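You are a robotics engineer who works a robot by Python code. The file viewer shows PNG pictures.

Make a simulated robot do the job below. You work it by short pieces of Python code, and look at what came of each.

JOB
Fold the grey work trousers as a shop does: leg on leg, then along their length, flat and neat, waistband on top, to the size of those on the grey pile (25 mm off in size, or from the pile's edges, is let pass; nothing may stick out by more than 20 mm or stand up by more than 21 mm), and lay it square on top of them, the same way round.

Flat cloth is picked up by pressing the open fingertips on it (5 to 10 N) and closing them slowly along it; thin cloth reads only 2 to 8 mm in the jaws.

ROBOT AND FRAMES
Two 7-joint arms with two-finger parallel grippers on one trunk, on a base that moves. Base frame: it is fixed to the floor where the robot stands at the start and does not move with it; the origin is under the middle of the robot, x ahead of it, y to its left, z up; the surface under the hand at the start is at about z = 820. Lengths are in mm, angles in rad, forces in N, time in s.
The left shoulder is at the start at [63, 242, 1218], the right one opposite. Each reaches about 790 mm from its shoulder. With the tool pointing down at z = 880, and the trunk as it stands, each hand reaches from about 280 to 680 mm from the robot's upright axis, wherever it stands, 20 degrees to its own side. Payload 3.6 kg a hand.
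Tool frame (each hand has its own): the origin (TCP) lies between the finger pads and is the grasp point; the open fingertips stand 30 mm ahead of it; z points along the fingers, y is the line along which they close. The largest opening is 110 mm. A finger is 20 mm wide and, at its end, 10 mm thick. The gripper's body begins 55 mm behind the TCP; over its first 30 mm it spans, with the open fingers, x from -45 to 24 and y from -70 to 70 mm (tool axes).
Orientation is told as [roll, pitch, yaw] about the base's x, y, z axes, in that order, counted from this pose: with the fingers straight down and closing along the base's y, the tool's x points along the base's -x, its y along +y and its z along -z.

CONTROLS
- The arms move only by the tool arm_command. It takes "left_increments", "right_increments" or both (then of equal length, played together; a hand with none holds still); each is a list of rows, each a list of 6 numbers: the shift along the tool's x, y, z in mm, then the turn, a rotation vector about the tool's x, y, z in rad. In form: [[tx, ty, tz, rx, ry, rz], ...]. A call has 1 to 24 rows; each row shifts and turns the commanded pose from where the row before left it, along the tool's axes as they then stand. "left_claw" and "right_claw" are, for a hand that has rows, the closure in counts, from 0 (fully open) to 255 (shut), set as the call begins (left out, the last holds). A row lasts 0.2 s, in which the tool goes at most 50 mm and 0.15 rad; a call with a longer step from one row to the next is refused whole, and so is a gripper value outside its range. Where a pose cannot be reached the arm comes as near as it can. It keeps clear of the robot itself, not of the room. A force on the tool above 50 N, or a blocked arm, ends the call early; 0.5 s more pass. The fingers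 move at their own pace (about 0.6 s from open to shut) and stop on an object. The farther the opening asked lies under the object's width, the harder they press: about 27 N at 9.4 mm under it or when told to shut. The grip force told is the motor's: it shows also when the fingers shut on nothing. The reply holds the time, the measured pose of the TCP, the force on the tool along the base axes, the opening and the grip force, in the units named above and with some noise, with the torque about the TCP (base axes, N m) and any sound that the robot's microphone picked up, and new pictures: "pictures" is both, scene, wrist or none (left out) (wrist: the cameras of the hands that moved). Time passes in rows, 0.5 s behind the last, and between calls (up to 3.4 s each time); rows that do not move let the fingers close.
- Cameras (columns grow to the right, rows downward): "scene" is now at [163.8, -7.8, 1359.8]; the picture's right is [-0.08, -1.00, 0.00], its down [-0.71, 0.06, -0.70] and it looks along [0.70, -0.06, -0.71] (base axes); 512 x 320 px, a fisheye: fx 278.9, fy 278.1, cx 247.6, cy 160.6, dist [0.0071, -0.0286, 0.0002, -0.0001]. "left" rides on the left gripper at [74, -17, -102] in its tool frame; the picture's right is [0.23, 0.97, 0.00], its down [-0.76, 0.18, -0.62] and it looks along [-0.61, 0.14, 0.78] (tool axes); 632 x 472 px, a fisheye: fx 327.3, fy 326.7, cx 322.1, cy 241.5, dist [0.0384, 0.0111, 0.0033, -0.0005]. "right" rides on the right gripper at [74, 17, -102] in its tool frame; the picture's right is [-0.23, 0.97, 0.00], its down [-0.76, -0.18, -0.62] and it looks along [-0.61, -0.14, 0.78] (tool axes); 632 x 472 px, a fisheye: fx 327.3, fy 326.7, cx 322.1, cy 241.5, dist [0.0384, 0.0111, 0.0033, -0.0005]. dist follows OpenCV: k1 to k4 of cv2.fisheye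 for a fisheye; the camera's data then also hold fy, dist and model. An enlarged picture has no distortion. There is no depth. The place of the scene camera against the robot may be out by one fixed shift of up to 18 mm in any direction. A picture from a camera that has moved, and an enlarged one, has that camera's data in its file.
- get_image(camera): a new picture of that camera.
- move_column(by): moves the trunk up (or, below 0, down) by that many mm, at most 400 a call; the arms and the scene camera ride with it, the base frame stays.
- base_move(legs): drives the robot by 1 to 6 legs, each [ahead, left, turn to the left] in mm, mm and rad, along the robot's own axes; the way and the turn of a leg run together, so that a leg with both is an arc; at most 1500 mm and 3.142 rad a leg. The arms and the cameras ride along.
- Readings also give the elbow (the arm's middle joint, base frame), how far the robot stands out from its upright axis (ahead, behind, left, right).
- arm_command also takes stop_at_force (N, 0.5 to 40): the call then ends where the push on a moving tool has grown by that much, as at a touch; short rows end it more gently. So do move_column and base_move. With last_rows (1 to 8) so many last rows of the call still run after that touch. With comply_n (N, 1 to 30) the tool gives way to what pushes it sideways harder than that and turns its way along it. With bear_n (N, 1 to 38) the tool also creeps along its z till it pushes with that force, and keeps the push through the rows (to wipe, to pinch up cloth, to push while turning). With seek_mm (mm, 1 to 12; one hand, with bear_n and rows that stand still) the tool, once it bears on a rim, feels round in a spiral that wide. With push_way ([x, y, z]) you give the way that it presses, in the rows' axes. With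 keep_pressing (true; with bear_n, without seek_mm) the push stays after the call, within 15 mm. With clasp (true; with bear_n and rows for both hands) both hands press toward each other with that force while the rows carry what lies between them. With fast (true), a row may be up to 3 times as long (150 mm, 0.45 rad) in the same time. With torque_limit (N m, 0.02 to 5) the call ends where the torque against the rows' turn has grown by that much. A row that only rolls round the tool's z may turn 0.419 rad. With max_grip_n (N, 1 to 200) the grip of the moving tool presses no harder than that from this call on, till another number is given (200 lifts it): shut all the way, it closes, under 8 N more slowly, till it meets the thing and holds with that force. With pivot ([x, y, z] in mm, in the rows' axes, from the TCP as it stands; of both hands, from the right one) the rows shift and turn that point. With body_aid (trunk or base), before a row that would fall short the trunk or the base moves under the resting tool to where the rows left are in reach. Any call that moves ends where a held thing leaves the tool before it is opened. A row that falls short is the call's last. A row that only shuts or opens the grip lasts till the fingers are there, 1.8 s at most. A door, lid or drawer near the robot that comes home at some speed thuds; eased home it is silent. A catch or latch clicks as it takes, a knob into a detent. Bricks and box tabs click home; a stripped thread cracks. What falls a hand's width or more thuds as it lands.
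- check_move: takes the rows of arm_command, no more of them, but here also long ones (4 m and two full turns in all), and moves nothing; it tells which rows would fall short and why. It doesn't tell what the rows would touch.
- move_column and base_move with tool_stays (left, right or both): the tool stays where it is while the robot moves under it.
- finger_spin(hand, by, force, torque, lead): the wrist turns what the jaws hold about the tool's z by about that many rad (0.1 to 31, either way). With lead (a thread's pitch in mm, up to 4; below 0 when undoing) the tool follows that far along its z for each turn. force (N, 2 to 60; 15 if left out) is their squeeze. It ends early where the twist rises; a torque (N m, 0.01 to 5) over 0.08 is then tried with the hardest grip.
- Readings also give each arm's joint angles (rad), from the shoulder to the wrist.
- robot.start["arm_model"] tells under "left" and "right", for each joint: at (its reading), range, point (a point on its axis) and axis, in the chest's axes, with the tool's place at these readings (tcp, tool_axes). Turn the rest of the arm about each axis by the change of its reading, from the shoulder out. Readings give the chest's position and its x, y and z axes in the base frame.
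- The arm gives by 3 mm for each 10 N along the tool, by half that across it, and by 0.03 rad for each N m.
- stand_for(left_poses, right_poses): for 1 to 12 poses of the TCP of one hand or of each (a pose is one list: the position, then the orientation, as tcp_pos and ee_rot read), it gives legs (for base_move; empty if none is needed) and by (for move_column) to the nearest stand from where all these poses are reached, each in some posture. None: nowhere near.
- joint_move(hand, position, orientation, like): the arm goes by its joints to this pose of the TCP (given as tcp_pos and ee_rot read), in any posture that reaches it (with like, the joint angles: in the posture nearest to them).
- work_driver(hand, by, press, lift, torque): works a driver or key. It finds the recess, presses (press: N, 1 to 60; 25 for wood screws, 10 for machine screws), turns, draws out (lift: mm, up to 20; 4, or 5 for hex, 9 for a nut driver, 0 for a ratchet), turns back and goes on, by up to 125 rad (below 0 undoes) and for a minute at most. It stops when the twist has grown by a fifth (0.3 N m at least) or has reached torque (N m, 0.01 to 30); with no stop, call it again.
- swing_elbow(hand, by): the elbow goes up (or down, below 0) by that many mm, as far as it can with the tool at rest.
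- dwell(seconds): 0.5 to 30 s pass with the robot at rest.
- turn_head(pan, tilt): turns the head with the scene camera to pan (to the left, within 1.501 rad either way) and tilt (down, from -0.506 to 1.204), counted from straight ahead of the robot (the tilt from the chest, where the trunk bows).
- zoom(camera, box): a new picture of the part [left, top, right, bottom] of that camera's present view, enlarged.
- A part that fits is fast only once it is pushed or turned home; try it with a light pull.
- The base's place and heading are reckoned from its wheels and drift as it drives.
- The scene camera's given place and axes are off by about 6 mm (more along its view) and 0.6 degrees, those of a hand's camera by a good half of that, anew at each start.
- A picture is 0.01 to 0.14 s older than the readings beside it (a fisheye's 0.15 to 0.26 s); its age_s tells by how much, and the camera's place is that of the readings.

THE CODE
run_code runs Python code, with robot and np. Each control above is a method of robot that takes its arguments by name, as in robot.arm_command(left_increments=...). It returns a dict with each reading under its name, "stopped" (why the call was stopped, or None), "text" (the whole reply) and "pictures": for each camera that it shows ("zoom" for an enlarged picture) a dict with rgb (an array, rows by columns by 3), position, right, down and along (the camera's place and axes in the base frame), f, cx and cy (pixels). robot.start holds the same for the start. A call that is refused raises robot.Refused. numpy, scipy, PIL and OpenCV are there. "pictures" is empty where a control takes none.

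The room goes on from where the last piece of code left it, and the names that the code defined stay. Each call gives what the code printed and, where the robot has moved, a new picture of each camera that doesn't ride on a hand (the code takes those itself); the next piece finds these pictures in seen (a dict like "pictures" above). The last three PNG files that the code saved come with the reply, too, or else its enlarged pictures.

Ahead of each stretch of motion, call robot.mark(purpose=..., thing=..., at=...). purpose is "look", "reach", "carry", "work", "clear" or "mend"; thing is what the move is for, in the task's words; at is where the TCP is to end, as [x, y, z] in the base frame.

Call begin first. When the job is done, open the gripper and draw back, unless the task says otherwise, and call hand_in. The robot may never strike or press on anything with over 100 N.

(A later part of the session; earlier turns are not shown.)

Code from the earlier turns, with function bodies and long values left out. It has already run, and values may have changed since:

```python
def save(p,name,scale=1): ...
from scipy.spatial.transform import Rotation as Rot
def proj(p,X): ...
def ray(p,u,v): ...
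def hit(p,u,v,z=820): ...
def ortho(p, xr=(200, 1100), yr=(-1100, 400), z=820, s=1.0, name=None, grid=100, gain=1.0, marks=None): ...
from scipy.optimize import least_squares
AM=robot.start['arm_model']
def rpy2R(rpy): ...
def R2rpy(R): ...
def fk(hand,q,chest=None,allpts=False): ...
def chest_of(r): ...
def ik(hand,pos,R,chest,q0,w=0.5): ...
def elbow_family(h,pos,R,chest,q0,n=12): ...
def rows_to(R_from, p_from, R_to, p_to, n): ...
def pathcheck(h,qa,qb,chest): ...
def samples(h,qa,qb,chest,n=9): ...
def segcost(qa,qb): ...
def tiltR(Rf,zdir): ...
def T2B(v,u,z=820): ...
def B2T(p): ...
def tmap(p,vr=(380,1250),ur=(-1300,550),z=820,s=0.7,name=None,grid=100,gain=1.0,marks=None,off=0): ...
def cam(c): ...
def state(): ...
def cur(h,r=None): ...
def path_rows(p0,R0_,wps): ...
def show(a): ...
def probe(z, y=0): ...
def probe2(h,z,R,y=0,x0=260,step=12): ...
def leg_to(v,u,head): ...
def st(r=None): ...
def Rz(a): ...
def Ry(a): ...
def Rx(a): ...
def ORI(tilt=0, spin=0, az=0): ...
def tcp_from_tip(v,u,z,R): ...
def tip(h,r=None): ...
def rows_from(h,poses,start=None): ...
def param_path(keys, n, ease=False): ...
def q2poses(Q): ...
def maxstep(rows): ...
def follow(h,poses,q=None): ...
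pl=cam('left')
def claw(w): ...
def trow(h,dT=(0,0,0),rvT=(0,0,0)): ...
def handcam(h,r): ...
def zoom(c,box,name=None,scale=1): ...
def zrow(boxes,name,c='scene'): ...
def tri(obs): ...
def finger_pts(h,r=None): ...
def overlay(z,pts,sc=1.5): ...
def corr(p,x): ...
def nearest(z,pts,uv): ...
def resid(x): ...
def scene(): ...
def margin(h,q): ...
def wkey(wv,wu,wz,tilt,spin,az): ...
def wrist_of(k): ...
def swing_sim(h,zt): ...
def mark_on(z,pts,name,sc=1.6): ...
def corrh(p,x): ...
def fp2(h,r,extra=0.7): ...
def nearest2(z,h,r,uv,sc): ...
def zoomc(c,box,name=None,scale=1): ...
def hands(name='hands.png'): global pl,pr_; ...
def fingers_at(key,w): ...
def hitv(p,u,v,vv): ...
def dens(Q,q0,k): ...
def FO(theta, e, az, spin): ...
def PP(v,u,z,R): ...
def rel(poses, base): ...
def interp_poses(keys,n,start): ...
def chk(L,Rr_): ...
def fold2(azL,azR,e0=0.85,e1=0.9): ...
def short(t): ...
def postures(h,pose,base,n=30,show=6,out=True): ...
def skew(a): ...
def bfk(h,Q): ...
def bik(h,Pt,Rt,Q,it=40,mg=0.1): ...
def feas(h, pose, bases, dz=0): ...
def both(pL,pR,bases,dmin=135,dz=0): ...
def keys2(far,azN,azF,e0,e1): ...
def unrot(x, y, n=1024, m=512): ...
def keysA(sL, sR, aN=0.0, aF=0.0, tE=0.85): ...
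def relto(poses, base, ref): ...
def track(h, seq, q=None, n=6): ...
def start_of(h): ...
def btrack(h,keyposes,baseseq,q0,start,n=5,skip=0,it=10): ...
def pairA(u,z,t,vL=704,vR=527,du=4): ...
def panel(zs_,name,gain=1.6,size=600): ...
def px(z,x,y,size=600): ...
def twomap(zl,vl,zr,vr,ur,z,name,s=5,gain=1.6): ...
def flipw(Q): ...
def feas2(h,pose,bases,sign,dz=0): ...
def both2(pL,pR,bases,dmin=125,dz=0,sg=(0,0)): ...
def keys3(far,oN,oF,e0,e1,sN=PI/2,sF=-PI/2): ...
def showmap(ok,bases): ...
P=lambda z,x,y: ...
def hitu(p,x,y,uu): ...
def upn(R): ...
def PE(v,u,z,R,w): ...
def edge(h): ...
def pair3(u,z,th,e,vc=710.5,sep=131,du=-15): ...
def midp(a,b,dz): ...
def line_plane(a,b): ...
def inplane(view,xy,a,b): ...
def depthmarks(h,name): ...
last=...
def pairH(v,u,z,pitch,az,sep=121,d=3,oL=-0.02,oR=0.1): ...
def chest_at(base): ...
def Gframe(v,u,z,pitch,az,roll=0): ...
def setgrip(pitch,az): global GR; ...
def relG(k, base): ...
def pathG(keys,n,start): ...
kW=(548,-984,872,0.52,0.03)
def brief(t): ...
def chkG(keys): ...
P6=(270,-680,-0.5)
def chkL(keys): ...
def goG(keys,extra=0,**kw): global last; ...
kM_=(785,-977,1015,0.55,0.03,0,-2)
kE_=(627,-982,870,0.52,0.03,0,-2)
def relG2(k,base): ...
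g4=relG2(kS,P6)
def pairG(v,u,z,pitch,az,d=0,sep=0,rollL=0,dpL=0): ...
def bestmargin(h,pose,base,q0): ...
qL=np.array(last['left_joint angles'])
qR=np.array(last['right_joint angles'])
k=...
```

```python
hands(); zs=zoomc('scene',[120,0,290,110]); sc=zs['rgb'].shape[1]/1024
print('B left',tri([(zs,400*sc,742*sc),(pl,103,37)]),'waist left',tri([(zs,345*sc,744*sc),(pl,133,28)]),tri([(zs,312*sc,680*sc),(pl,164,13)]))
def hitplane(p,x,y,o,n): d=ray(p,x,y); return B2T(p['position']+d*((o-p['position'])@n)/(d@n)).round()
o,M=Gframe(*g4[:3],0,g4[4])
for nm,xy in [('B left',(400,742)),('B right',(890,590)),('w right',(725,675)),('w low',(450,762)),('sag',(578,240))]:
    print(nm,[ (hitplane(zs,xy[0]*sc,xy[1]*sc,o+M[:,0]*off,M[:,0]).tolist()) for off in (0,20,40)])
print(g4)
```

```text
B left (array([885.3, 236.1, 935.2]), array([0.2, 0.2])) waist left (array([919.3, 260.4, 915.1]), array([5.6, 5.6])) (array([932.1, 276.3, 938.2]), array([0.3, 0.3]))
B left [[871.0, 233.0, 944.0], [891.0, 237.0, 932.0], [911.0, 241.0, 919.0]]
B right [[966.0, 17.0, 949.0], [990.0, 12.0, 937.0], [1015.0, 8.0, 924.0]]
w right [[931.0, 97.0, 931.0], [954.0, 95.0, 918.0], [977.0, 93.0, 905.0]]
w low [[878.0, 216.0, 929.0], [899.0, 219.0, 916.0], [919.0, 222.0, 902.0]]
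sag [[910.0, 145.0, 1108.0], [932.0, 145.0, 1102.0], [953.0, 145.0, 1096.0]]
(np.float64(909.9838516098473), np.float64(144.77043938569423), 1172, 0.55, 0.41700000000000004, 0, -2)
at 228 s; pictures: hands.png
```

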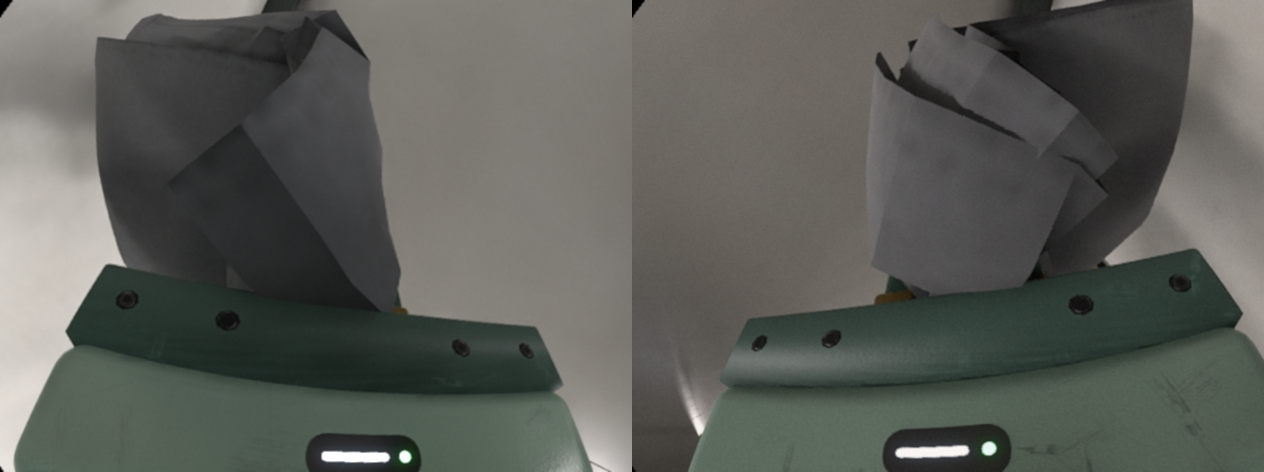

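```python
f0={h:np.array(last[h+'_force']) for h in ('left','right')}
g5=g4[:5]+(0,40)
P_=[pairG(*k) for k in pathG([g5],7,g4)]; Ll=[p[0] for p in P_]; Rr=[p[1] for p in P_]; t=chk(Ll,Rr); print(brief(t))
if 'every row' in t:
    last=robot.arm_command(left_increments=rows_from('left',Ll),right_increments=rows_from('right',Rr),stop_at_force=2.0); st()
    print(np.linalg.norm(tip('left')-tip('right')).round(1),{h:(np.array(last[h+'_force'])-f0[h]).round(1) for h in f0}); hands(); zs=zoomc('scene',[120,0,290,110],'z1.png',1.6)
```

```text
OK
t 229.3 stopped stopped in row 3 (right hand): the force on the tool changed by as much as was asked; the commanded pose now lies on the row's line, as far along as the tool got base [168. 158.] -0.113 chest z 1138.6
  left [ 864.5  192.2 1187.3] F [-0.4, -1.0, -1.6] T [0.08, 0.01, -0.02] w 10.9 g 24.7 q [2.279, 0.141, -1.894, 1.222, -2.594, 1.785, 2.581] el [ 560.  377. 1281.]
  right [ 909.3   76.2 1186.9] F [-0.6, 1.4, -2.3] T [-0.04, -0.05, -0.2] w 14.2 g 25.7 q [1.941, 0.157, -1.321, 0.899, 1.667, -1.033, -1.129] el [ 531. -144. 1197.]
121.1 {'left': array([-0.5, -1.6,  0.1]), 'right': array([-0.2,  1.1, -0.1])}
at 230 s; pictures: scene, hands.png, z1.png
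```

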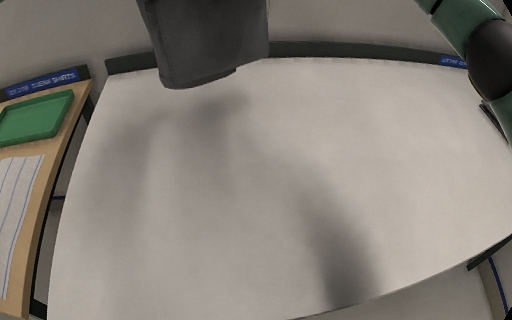

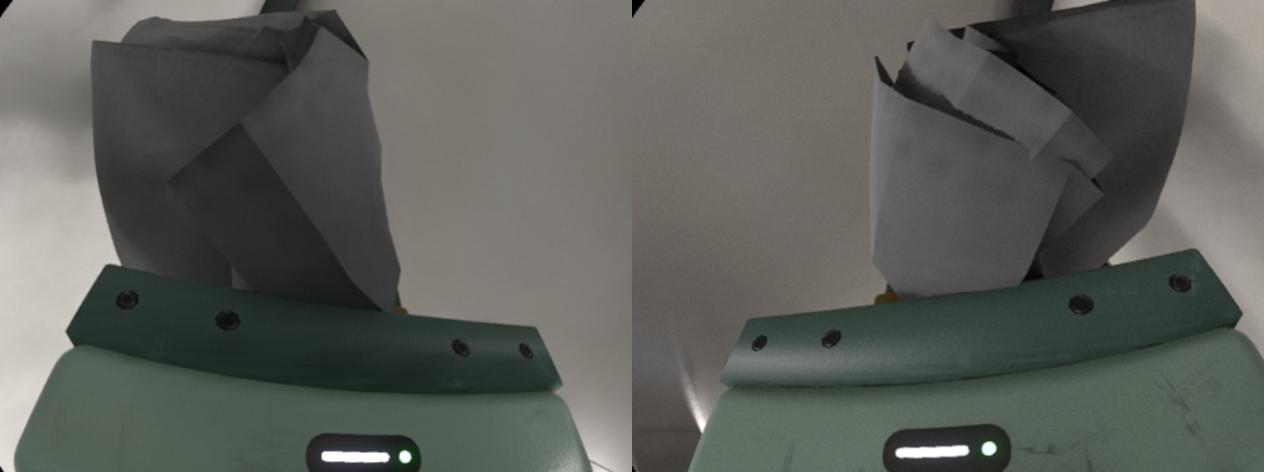

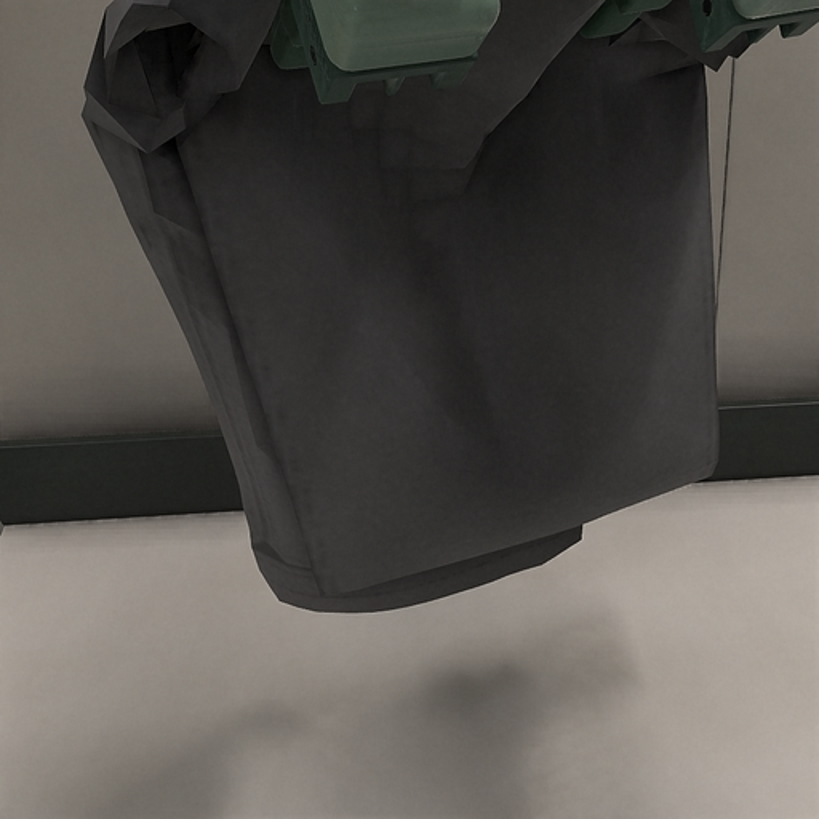

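```python
P6=(235,-660,-0.5)
robot.mark(purpose='carry',thing='folded trousers to the grey pile',at=pairG(632,-955,872,0.85,0.03)[1][0].tolist())
last=robot.base_move(legs=[leg_to(*P6)]); st(); print(tip('left'),tip('right')); hands()
p=scene(); save(p,'s.png',2); tmap(p,(480,1050),(-1250,-700),s=1.6,name='m.png',gain=1.4,z=855,grid=50);
```

```text
t 235.3 stopped None base [ 232. -664.] -0.48 chest z 1138.8
  left [ 889.2 -890.8 1188. ] F [-0.7, -0.8, -1.4] T [0.0, 0.02, 0.02] w 10.9 g 24.2 q [2.279, 0.138, -1.895, 1.215, -2.592, 1.785, 2.576] el [ 671. -609. 1281.]
  right [  889.  -1014.6  1187.7] F [0.4, 1.2, -2.2] T [-0.13, 0.01, -0.16] w 14.2 g 25.8 q [1.943, 0.157, -1.321, 0.899, 1.667, -1.033, -1.133] el [  457. -1083.  1197.]
[ 914.84696986 -890.25093159 1172.40159474] [  914.30673851 -1010.94941045  1171.97349753]
at 236 s; pictures: scene, hands.png, s.png, m.png
```

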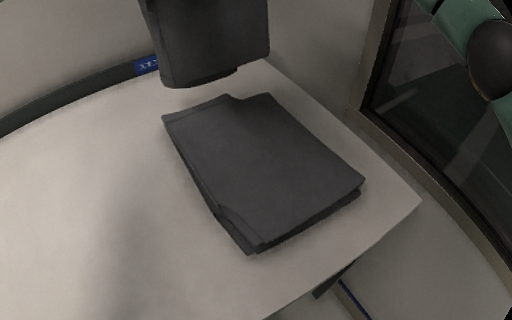

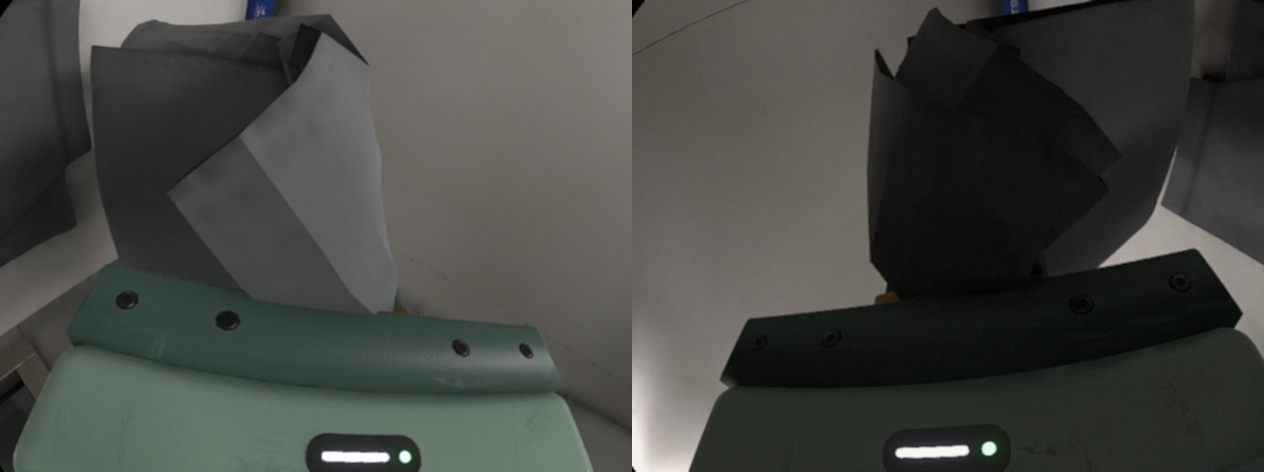

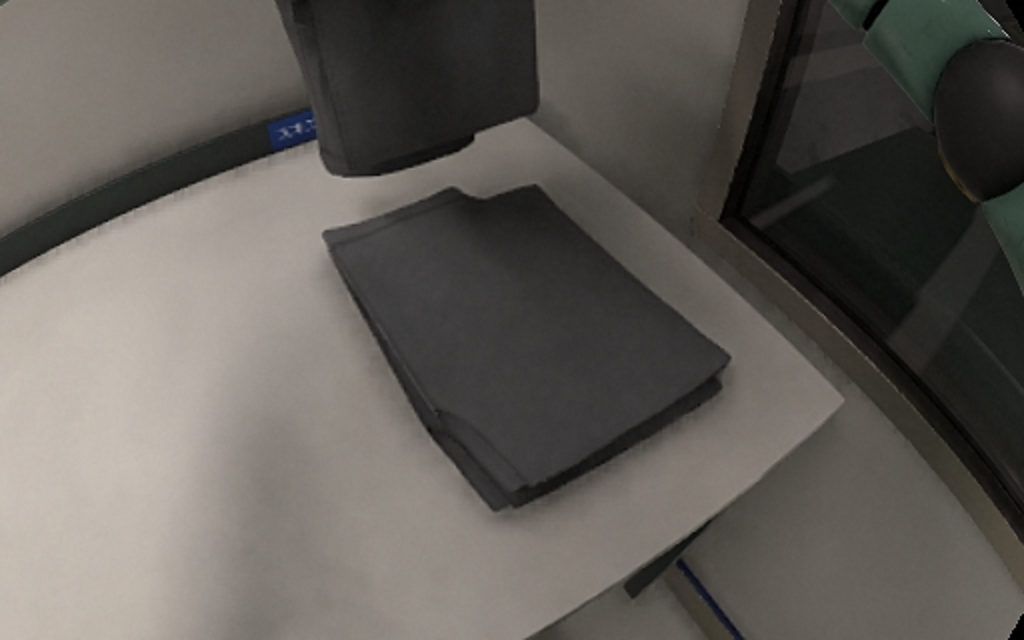

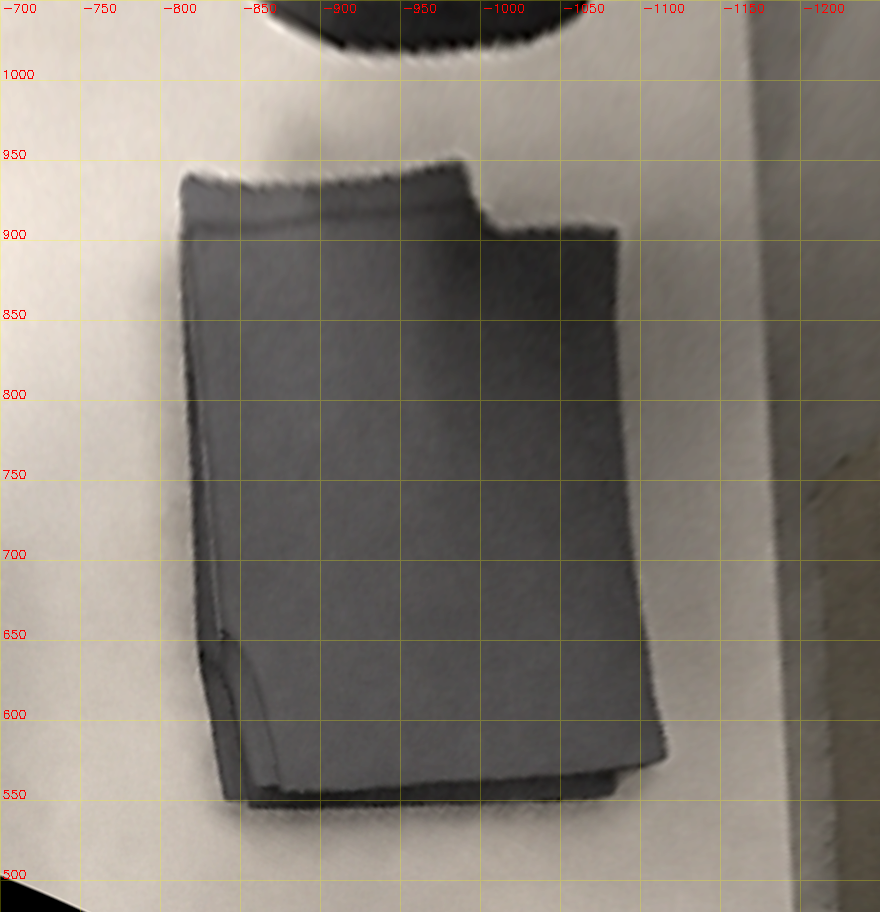

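```python
hands(); zs=zoomc('scene',[150,30,290,170]); zl=zoomc('left',[0,0,240,240]); zr=zoomc('right',[412,0,632,220]); panel([zs,zl,zr],'zz.png',gain=2.2,size=640)
zp=zoomc('scene',[150,80,380,270]); tmap(zp,(520,980),(-1150,-780),s=2.2,name='m.png',gain=1.8,z=855,grid=50);
```

```text
at 236 s; pictures: hands.png, zz.png, m.png
```

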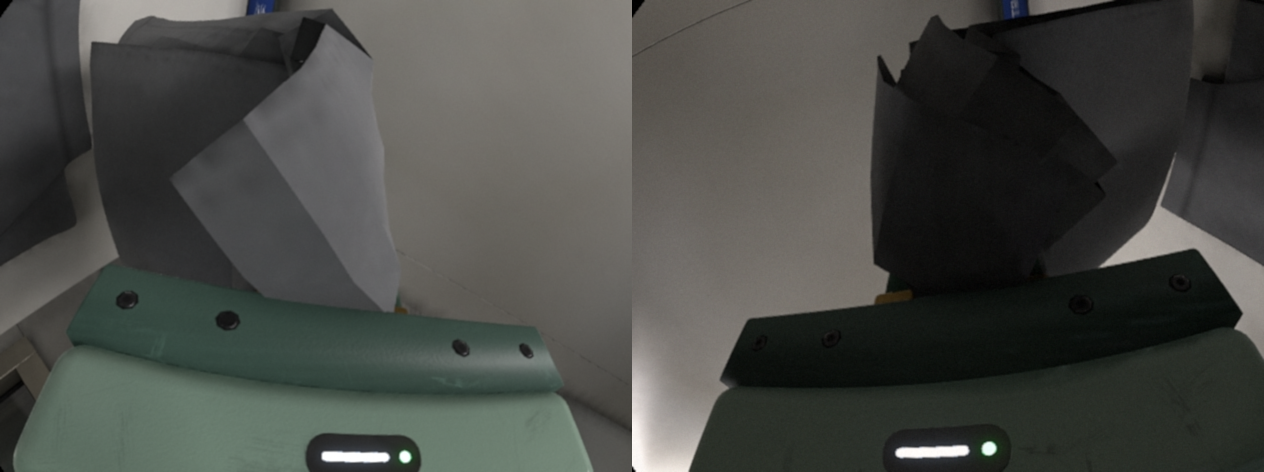

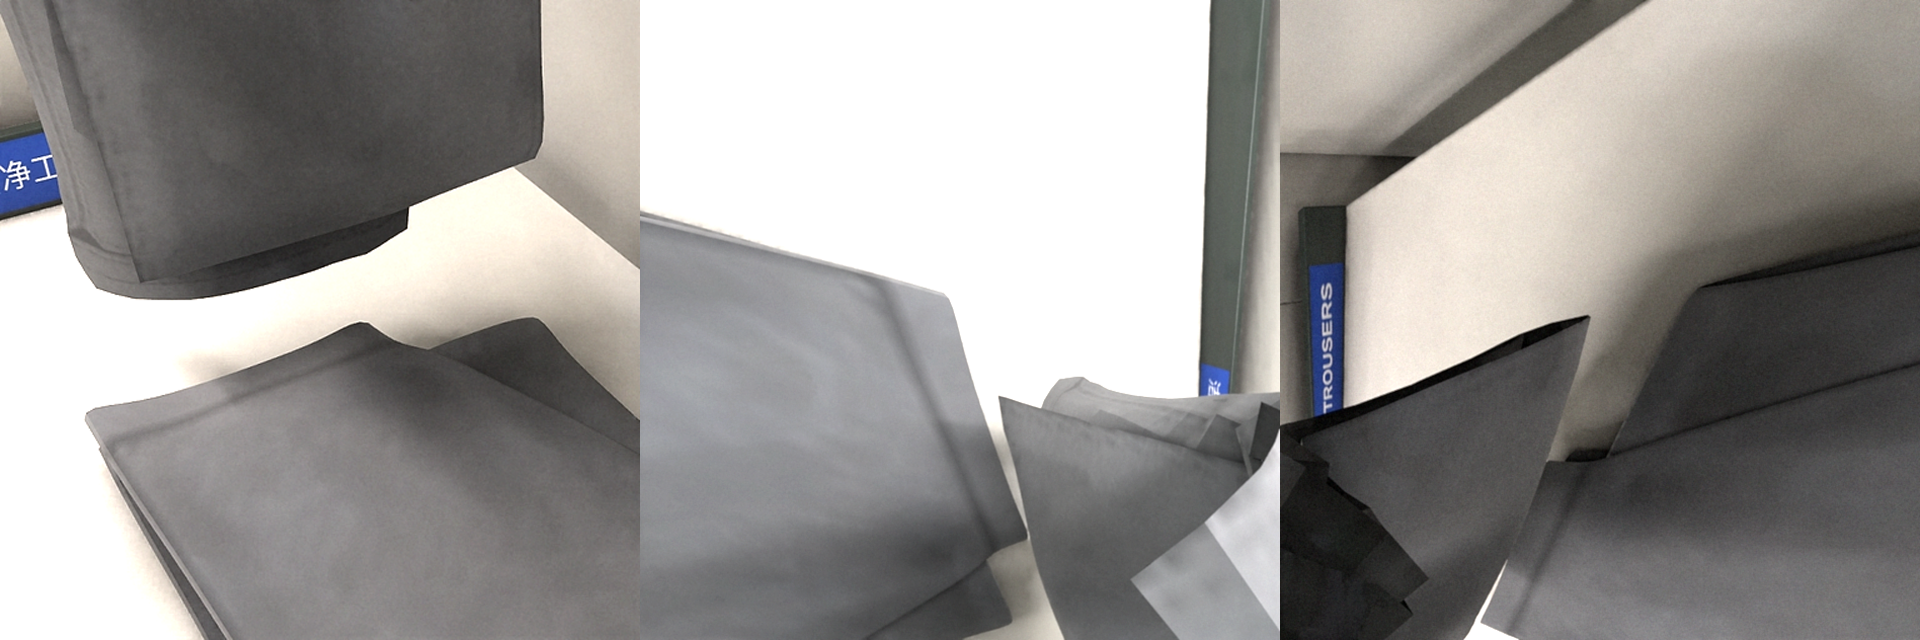

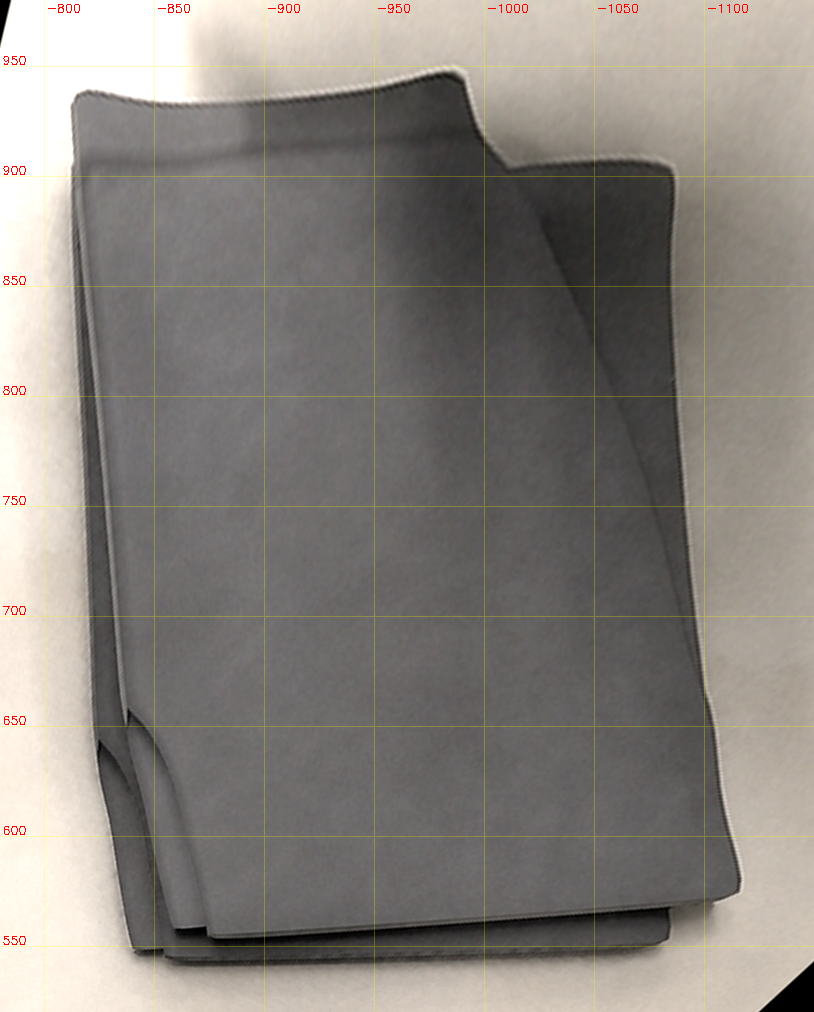

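```python
Q=lambda z,x,y: px(z,x,y,640)
print('pile w-left',tri([Q(zs,87,413),Q(zl,307,297),Q(zr,202,625)]))
print('pile w-right',tri([Q(zs,364,323),Q(zl,387,537),Q(zr,268,462)]))
print('pile B-right',tri([Q(zs,539,319),Q(zl,372,622),Q(zr,420,288)]))
print('my B-left',tri([Q(zs,141,281),Q(zl,360,396)]),'my B-right',tri([Q(zs,536,158),Q(zr,309,316)]))
print('my waist',tri([Q(zs,96,287),Q(zl,418,385)]),tri([Q(zs,76,259),Q(zl,440,378)]),tri([Q(zs,96,287),Q(zl,403,403)]))
```

```text
pile w-left (array([ 932.7, -813.9,  859.9]), array([2. , 0.6, 1.8]))
pile w-right (array([ 944.8, -988.5,  854.2]), array([0.5, 0.8, 0.8]))
pile B-right (array([  907.4, -1085.8,   851.7]), array([4.5, 1.9, 3. ]))
my B-left (array([ 915.6, -856. ,  939.5]), array([0.6, 0.6])) my B-right (array([  918.2, -1084.5,   951.7]), array([2.2, 2.2]))
my waist (array([ 972.2, -844.3,  906.6]), array([1.8, 1.8])) (array([ 982.6, -837.3,  919.8]), array([0., 0.])) (array([ 951.6, -848.8,  920. ]), array([9.2, 9.2]))
at 236 s; pictures: none, as the robot has not moved
```

```python
AZ=0.068
def uax(v): return -940-AZ*(915-v)
m=(tip('left')+tip('right'))/2; gc=(m[0],m[1],m[2],0.55,0.05,0,1,0)
print([np.abs(a[0]-cur(h)[0]).max().round(1) for a,h in zip(pairG(*gc),('left','right'))])
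kT=(878,uax(878),1134,0.56,AZ,0,1,0.1); kM=(762,uax(762),1010,0.65,AZ,0,1,0.4)
def kEf(p,r,v=634): return (v,uax(v),874,p,AZ,0,1,r)
b_now=(232,-664,-0.48)
for P7 in [(115,-625,-0.6),(95,-630,-0.55),(125,-640,-0.55)]:
    for p_,r_ in [(0.8,0.45),(0.9,0.45),(0.9,0.55)]:
        kE=kEf(p_,r_)
        ks=pathG([kT,kM],8,gc)+pathG([relG2(kM,P7)],4,kM)+pathG([relG2(kE,P7)],8,relG2(kM,P7))
        q,e,mg,el=bestmargin('left',pairG(*kE)[0],P7,np.array(last['left_joint angles']))
        print(P7,p_,r_,chkG(ks),round(mg,2))
q,e,mg,el=bestmargin('left',pairG(*kM)[0],b_now,np.array(last['left_joint angles'])); print('mid left',q.round(2),mg)
for b in (b_now,(115,-625,-0.6)):
    q,e,mg,el=bestmargin('right',pairG(*kM)[1],b,np.array(last['right_joint angles'])); print('mid right',q.round(2),e,el)
```

```text
[np.float64(0.4), np.float64(0.4)]
(115, -625, -0.6) 0.8 0.45 OK 0.17
(115, -625, -0.6) 0.9 0.45 OK 0.21
(115, -625, -0.6) 0.9 0.55 OK 0.29
(95, -630, -0.55) 0.8 0.45 OK 0.21
(95, -630, -0.55) 0.9 0.45 OK 0.26
(95, -630, -0.55) 0.9 0.55 OK 0.34
(125, -640, -0.55) 0.8 0.45 OK 0.16
(125, -640, -0.55) 0.9 0.45 OK 0.21
(125, -640, -0.55) 0.9 0.55 OK 0.28
mid left [ 2.23  0.02 -2.04  1.73 -2.56  1.94  2.75] 0.24719873490881028
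mid right [ 1.64  0.67 -1.38  1.83  1.28 -1.07 -0.62] 0.0005359270632202046 [  349.11299169 -1195.84918405  1107.68205855]
mid right [ 1.69  0.11 -1.37  0.89  1.62 -0.88 -1.33] 0.00011713136099460736 [  302.83908611 -1059.71166466  1118.49817324]
at 236 s; pictures: scene
```

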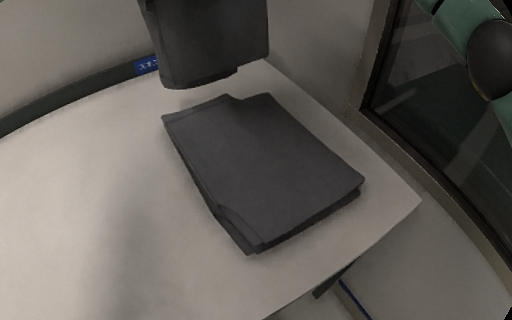

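```python
p=scene(); zw=zoomc('scene',[330,180,512,320],'z1.png',1.6)
print('table right edge',[B2T(hit(p,*xy,819.5)).round() for xy in [(265,58),(345,125),(422,200)]])
print('floor line',[[B2T(hit(p,*xy,z)).round() for xy in [(341,283),(369,319)]] for z in (0,100)])
def elbow_worst(pose,base,q0):
    ch=chest_at(base); q,e=ik('right',*pose,ch,q0,0.2)
    pts=fk('right',q,ch,True)[2]; S,E_,W=B2T(pts[1]),B2T(pts[3]),B2T(pts[5]); a=(W-S)/np.linalg.norm(W-S); c=S+a*((E_-S)@a); r=np.linalg.norm(E_-c)
    return round(e,1),round(q[3],2),E_.round(),round(c[1]-r*np.sqrt(1-a[1]**2))
qR=np.array(last['right_joint angles'])
def kline(v,pit=0.58,roll=0.2): return (v,uax(v),1134-(878-v)*(1134-874)/(878-634),pit,AZ,0,1,roll)
for v in (878,850,830,810): print('S0',v,elbow_worst(pairG(*kline(v))[1],b_now,qR))
for S1 in [(165,-610,-0.6),(150,-620,-0.55),(175,-600,-0.65),(160,-590,-0.55)]:
    print(S1,[ (v,)+elbow_worst(pairG(*kline(v,pit))[1],S1,qR) for v,pit in ((845,0.55),(825,0.55),(730,0.7),(634,0.9))])
    print('     left end',[round(bestmargin('left',pairG(*kEf(p_,r_))[0],S1,np.array(last['left_joint angles']))[2],2) for p_,r_ in [(0.8,0.6),(0.9,0.5),(0.9,0.6),(1.0,0.6)]])
```

```text
table right edge [array([ 1128., -1210.,   820.]), array([  744., -1221.,   820.]), array([  476., -1232.,   820.])]
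floor line [[array([  497., -1324.,     0.]), array([  266., -1336.,     0.])], [array([  490., -1279.,   100.]), array([  278., -1290.,   100.])]]
S0 878 (np.float64(0.0), np.float64(1.2), array([  433., -1123.,  1179.]), -1124)
S0 850 (np.float64(0.0), np.float64(1.41), array([  412., -1149.,  1161.]), -1150)
S0 830 (np.float64(0.0), np.float64(1.53), array([  397., -1164.,  1146.]), -1165)
S0 810 (np.float64(0.0), np.float64(1.64), array([  381., -1176.,  1129.]), -1178)
(165, -610, -0.6) [(845, np.float64(0.0), np.float64(0.53), array([ 379., -999., 1160.]), -1001), (825, np.float64(0.0), np.float64(0.82), array([  356., -1041.,  1142.]), -1043), (730, np.float64(0.0), np.float64(1.37), array([  285., -1113.,  1105.]), -1115), (634, np.float64(0.0), np.float64(1.64), array([  230., -1142.,  1079.]), -1144)]
     left end [np.float64(0.26), np.float64(0.22), np.float64(0.29), np.float64(0.35)]
(150, -620, -0.55) [(845, np.float64(0.0), np.float64(0.56), array([  378., -1010.,  1160.]), -1012), (825, np.float64(0.0), np.float64(0.84), array([  356., -1050.,  1143.]), -1052), (730, np.float64(0.0), np.float64(1.39), array([  288., -1122.,  1105.]), -1124), (634, np.float64(0.0), np.float64(1.66), array([  234., -1152.,  1079.]), -1154)]
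     left end [np.float64(0.28), np.float64(0.25), np.float64(0.32), np.float64(0.38)]
(175, -600, -0.65) [(845, np.float64(0.0), np.float64(0.35), array([ 384., -967., 1167.]), -968), (825, np.float64(0.0), np.float64(0.74), array([  357., -1022.,  1142.]), -1025), (730, np.float64(0.0), np.float64(1.33), array([  282., -1100.,  1104.]), -1101), (634, np.float64(0.0), np.float64(1.6), array([  225., -1129.,  1078.]), -1131)]
     left end [np.float64(0.24), np.float64(0.2), np.float64(0.27), np.float64(0.32)]
(160, -590, -0.55) [(845, np.float64(0.0), np.float64(0.57), array([ 380., -996., 1158.]), -998), (825, np.float64(0.0), np.float64(0.84), array([  357., -1034.,  1140.]), -1036), (730, np.float64(0.0), np.float64(1.38), array([  283., -1103.,  1104.]), -1105), (634, np.float64(0.0), np.float64(1.64), array([  226., -1131.,  1081.]), -1133)]
     left end [np.float64(0.21), np.float64(0.28), np.float64(0.27), np.float64(0.32)]
at 236 s; pictures: z1.png
```

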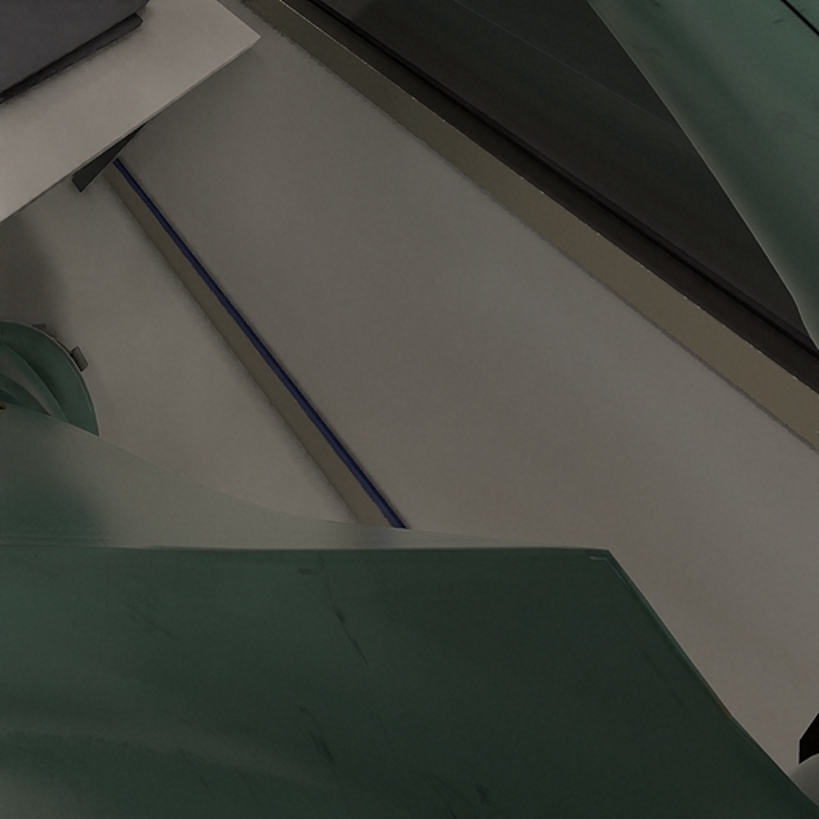

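```python
k1=kline(835,0.56,0.2); print(np.round(k1,2))
ks=pathG([kT,k1],9,gc)
if goG(ks,extra=2):
    hands(); zp=zoomc('scene',[140,30,330,220],'z1.png',1.8)
```

```text
[ 8.35000e+02 -9.45440e+02  1.08818e+03  5.60000e-01  7.00000e-02
  0.00000e+00  1.00000e+00  2.00000e-01]
OK (np.float64(13.1), np.float64(0.022)) (np.float64(12.9), np.float64(0.005))
t 239.2 stopped None base [ 232. -664.] -0.48 chest z 1138.7
  left [ 808.5 -885.1 1104.2] F [-0.7, -2.4, -0.5] T [-0.08, 0.08, 0.0] w 10.6 g 24.0 q [2.276, 0.126, -1.981, 1.583, -2.642, 1.932, 2.695] el [ 671. -612. 1278.]
  right [  811.1 -1010.5  1103.1] F [0.5, 3.7, -2.3] T [-0.16, -0.03, -0.16] w 14.2 g 26.1 q [1.803, 0.483, -1.403, 1.522, 1.391, -0.976, -0.766] el [  397. -1164.  1151.]
[ 834. -884. 1088.] [  836. -1006.  1087.]
at 240 s; pictures: scene, hands.png, z1.png
```

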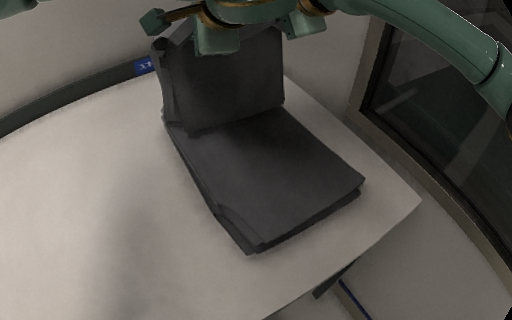

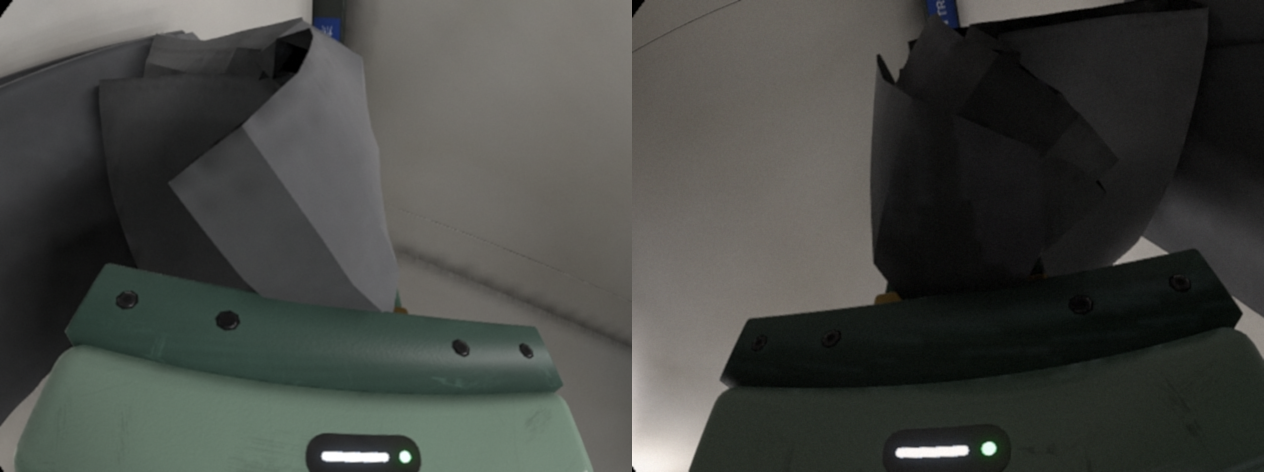

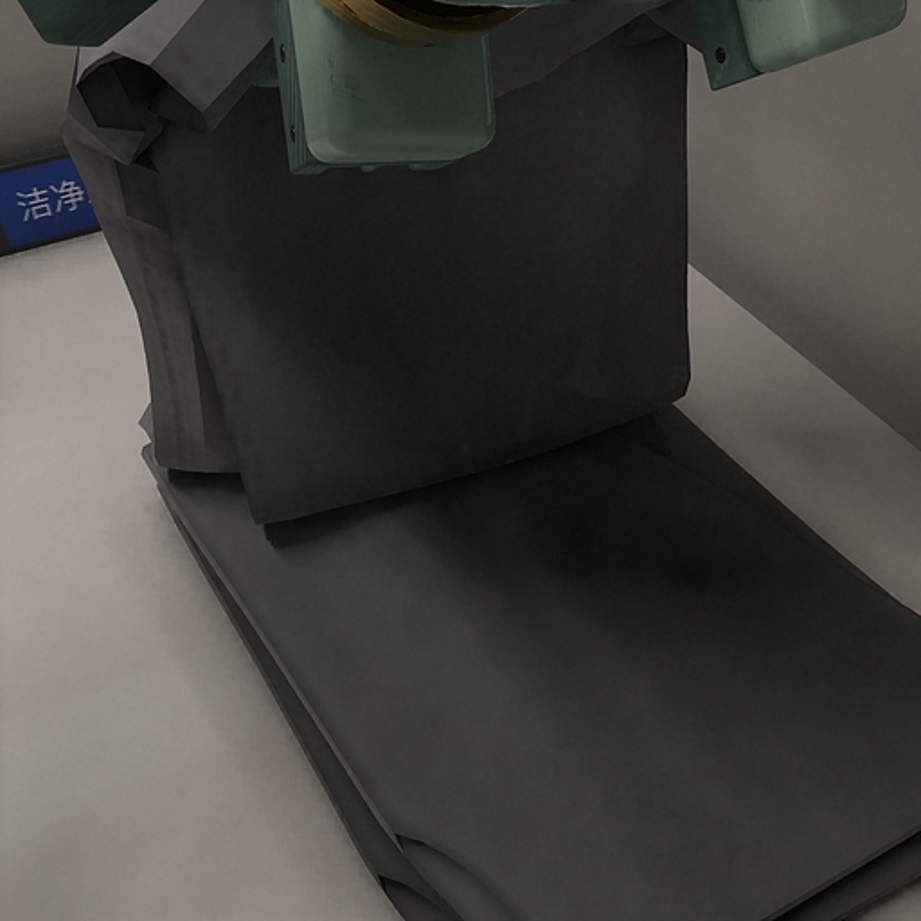

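```python
zs=zoomc('scene',[150,95,210,155]); zl=zoomc('left',[80,0,240,160]); zr=zoomc('right',[472,0,632,160]); zs2=zoomc('scene',[250,80,310,140]); panel([zs,zl],'zz.png',gain=2.3,size=800); panel([zs2,zr],'zy.png',gain=3,size=800)
```

```text
at 240 s; pictures: zz.png, zy.png
```

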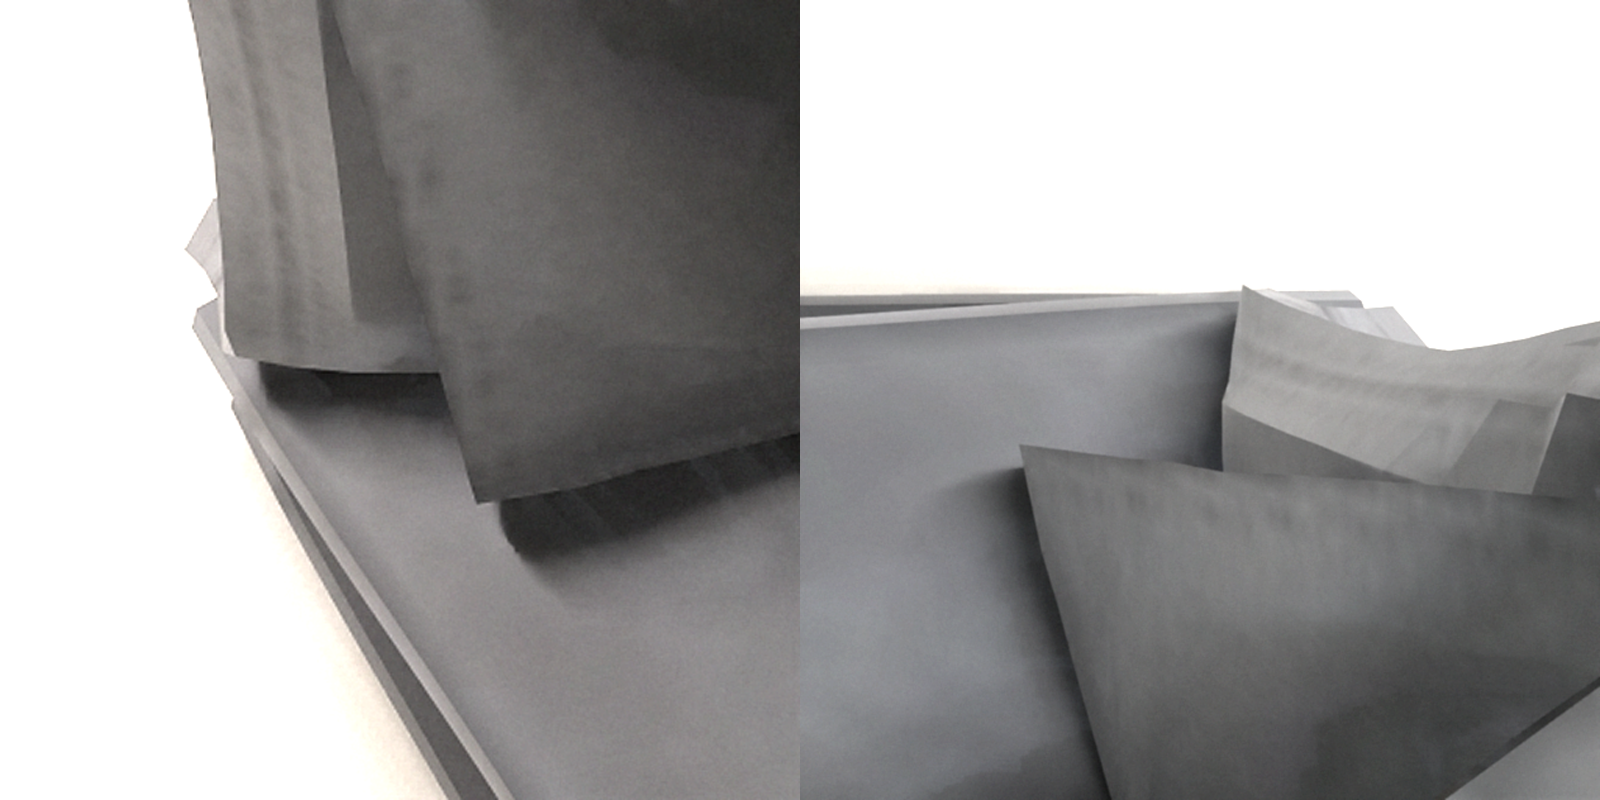

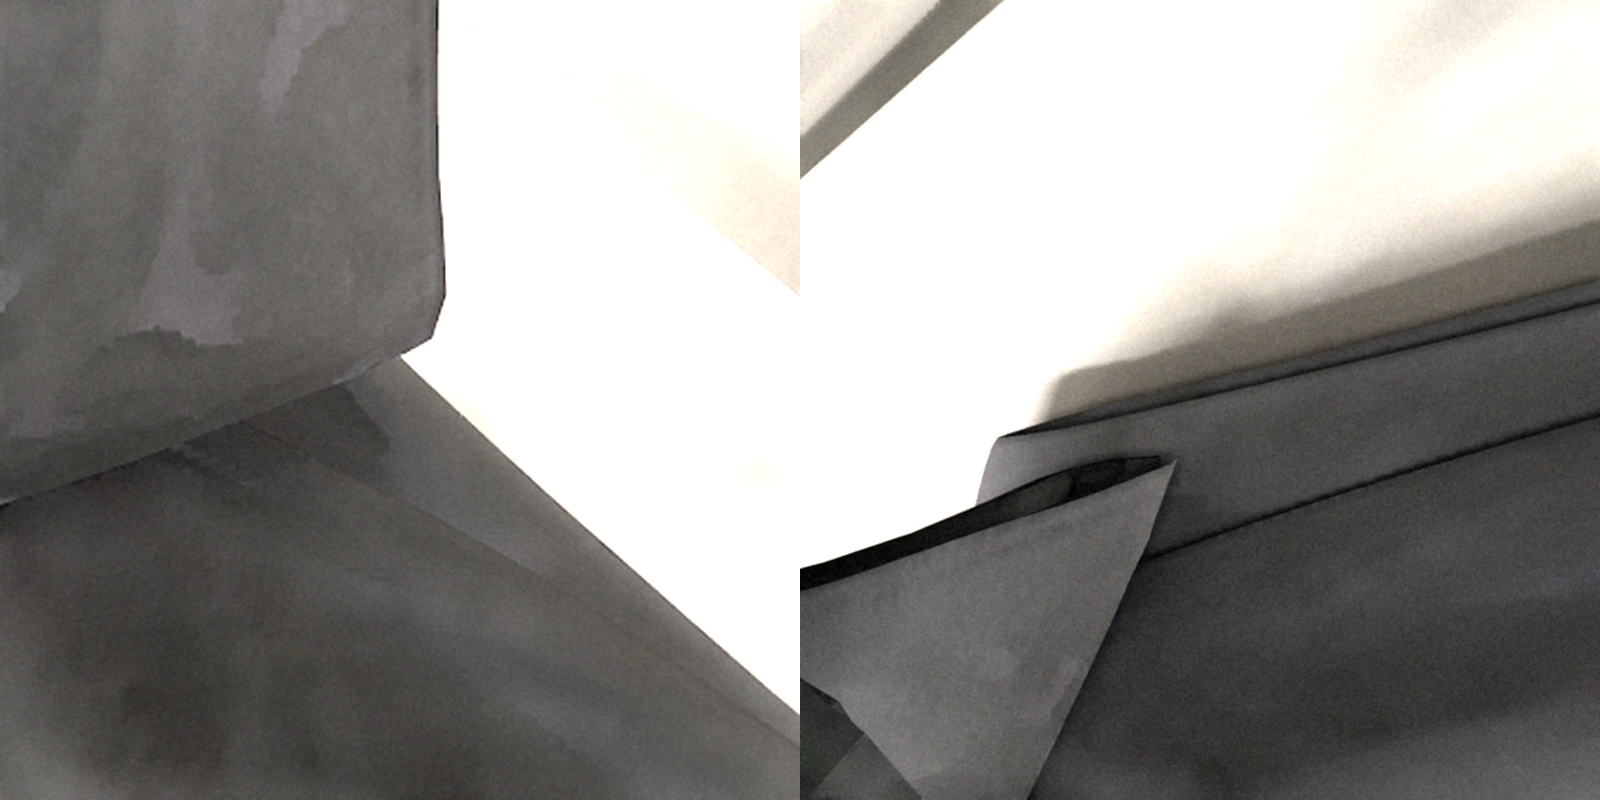

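```python
print('my B-left',tri([P(zs,478,502),P(zl,221,446)]),'my B-right',tri([P(zs2,432,338),P(zr,376,460)]),tri([P(zs2,432,338),P(zr,360,457)]))
print('my waist corner',tri([P(zs,186,249),P(zl,594,307)]),'bend',tri([P(zs,228,350),P(zl,443,286)]))
print('pile w-left',tri([P(zs,196,312),P(zl,554,293)]),'pile B-right',B2T(hit(*P(zr,200,438),852)).round())
```

```text
my B-left (array([ 830.3, -843.5,  876.1]), array([0.5, 0.5])) my B-right (array([  820.6, -1074. ,   880.1]), array([2.1, 2.1])) (array([  825.4, -1075.9,   877.3]), array([3.7, 3.7]))
my waist corner (array([ 930.6, -815.4,  874.8]), array([0.6, 0.6])) bend (array([ 883.7, -813.1,  884.4]), array([0.3, 0.3]))
pile w-left (array([ 930.2, -813.4,  859.3]), array([1., 1.])) pile B-right [  906. -1083.   852.]
at 240 s; pictures: none, as the robot has not moved
```

```python
robot.mark(purpose='mend',thing='folded trousers: set the hem fold down farther out',at=pairG(900,uax(900),1105,0.56,AZ,0,1,0.05)[1][0].tolist())
kA=(872,uax(872),1136,0.56,AZ,0,0,0.1); kB=(900,uax(900),1142,0.56,AZ,0,0,0.05); kC=(901,uax(901),1108,0.56,AZ,0,0,0.05)
ks=pathG([kA,kB],6,k1)+[kB]+pathG([kC],3,kB)
if goG(ks,extra=3):
    hands(); zs=zoomc('scene',[145,75,215,145]); zl=zoomc('left',[60,0,240,180]); zr=zoomc('right',[472,0,632,160]); zs2=zoomc('scene',[235,60,305,130]); panel([zs,zl],'zz.png',gain=2.3,size=800); panel([zs2,zr],'zy.png',gain=3,size=800)
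```

```text
OK (np.float64(15.1), np.float64(0.026)) (np.float64(15.5), np.float64(0.006))
t 242.2 stopped None base [ 232. -664.] -0.48 chest z 1139.1
  left [ 874.8 -881.9 1124. ] F [-0.2, -0.4, -1.6] T [0.03, 0.05, -0.01] w 10.6 g 24.4 q [2.211, 0.178, -1.936, 1.384, -2.667, 1.819, 2.688] el [ 684. -601. 1261.]
  right [  876.7 -1005.7  1124. ] F [-0.1, 1.4, -2.1] T [-0.14, 0.0, -0.17] w 14.2 g 25.3 q [1.841, 0.251, -1.382, 1.114, 1.527, -0.946, -1.018] el [  445. -1110.  1165.]
[ 900. -881. 1108.] [  902. -1002.  1108.]
at 243 s; pictures: scene, hands.png, zz.png, zy.png
```

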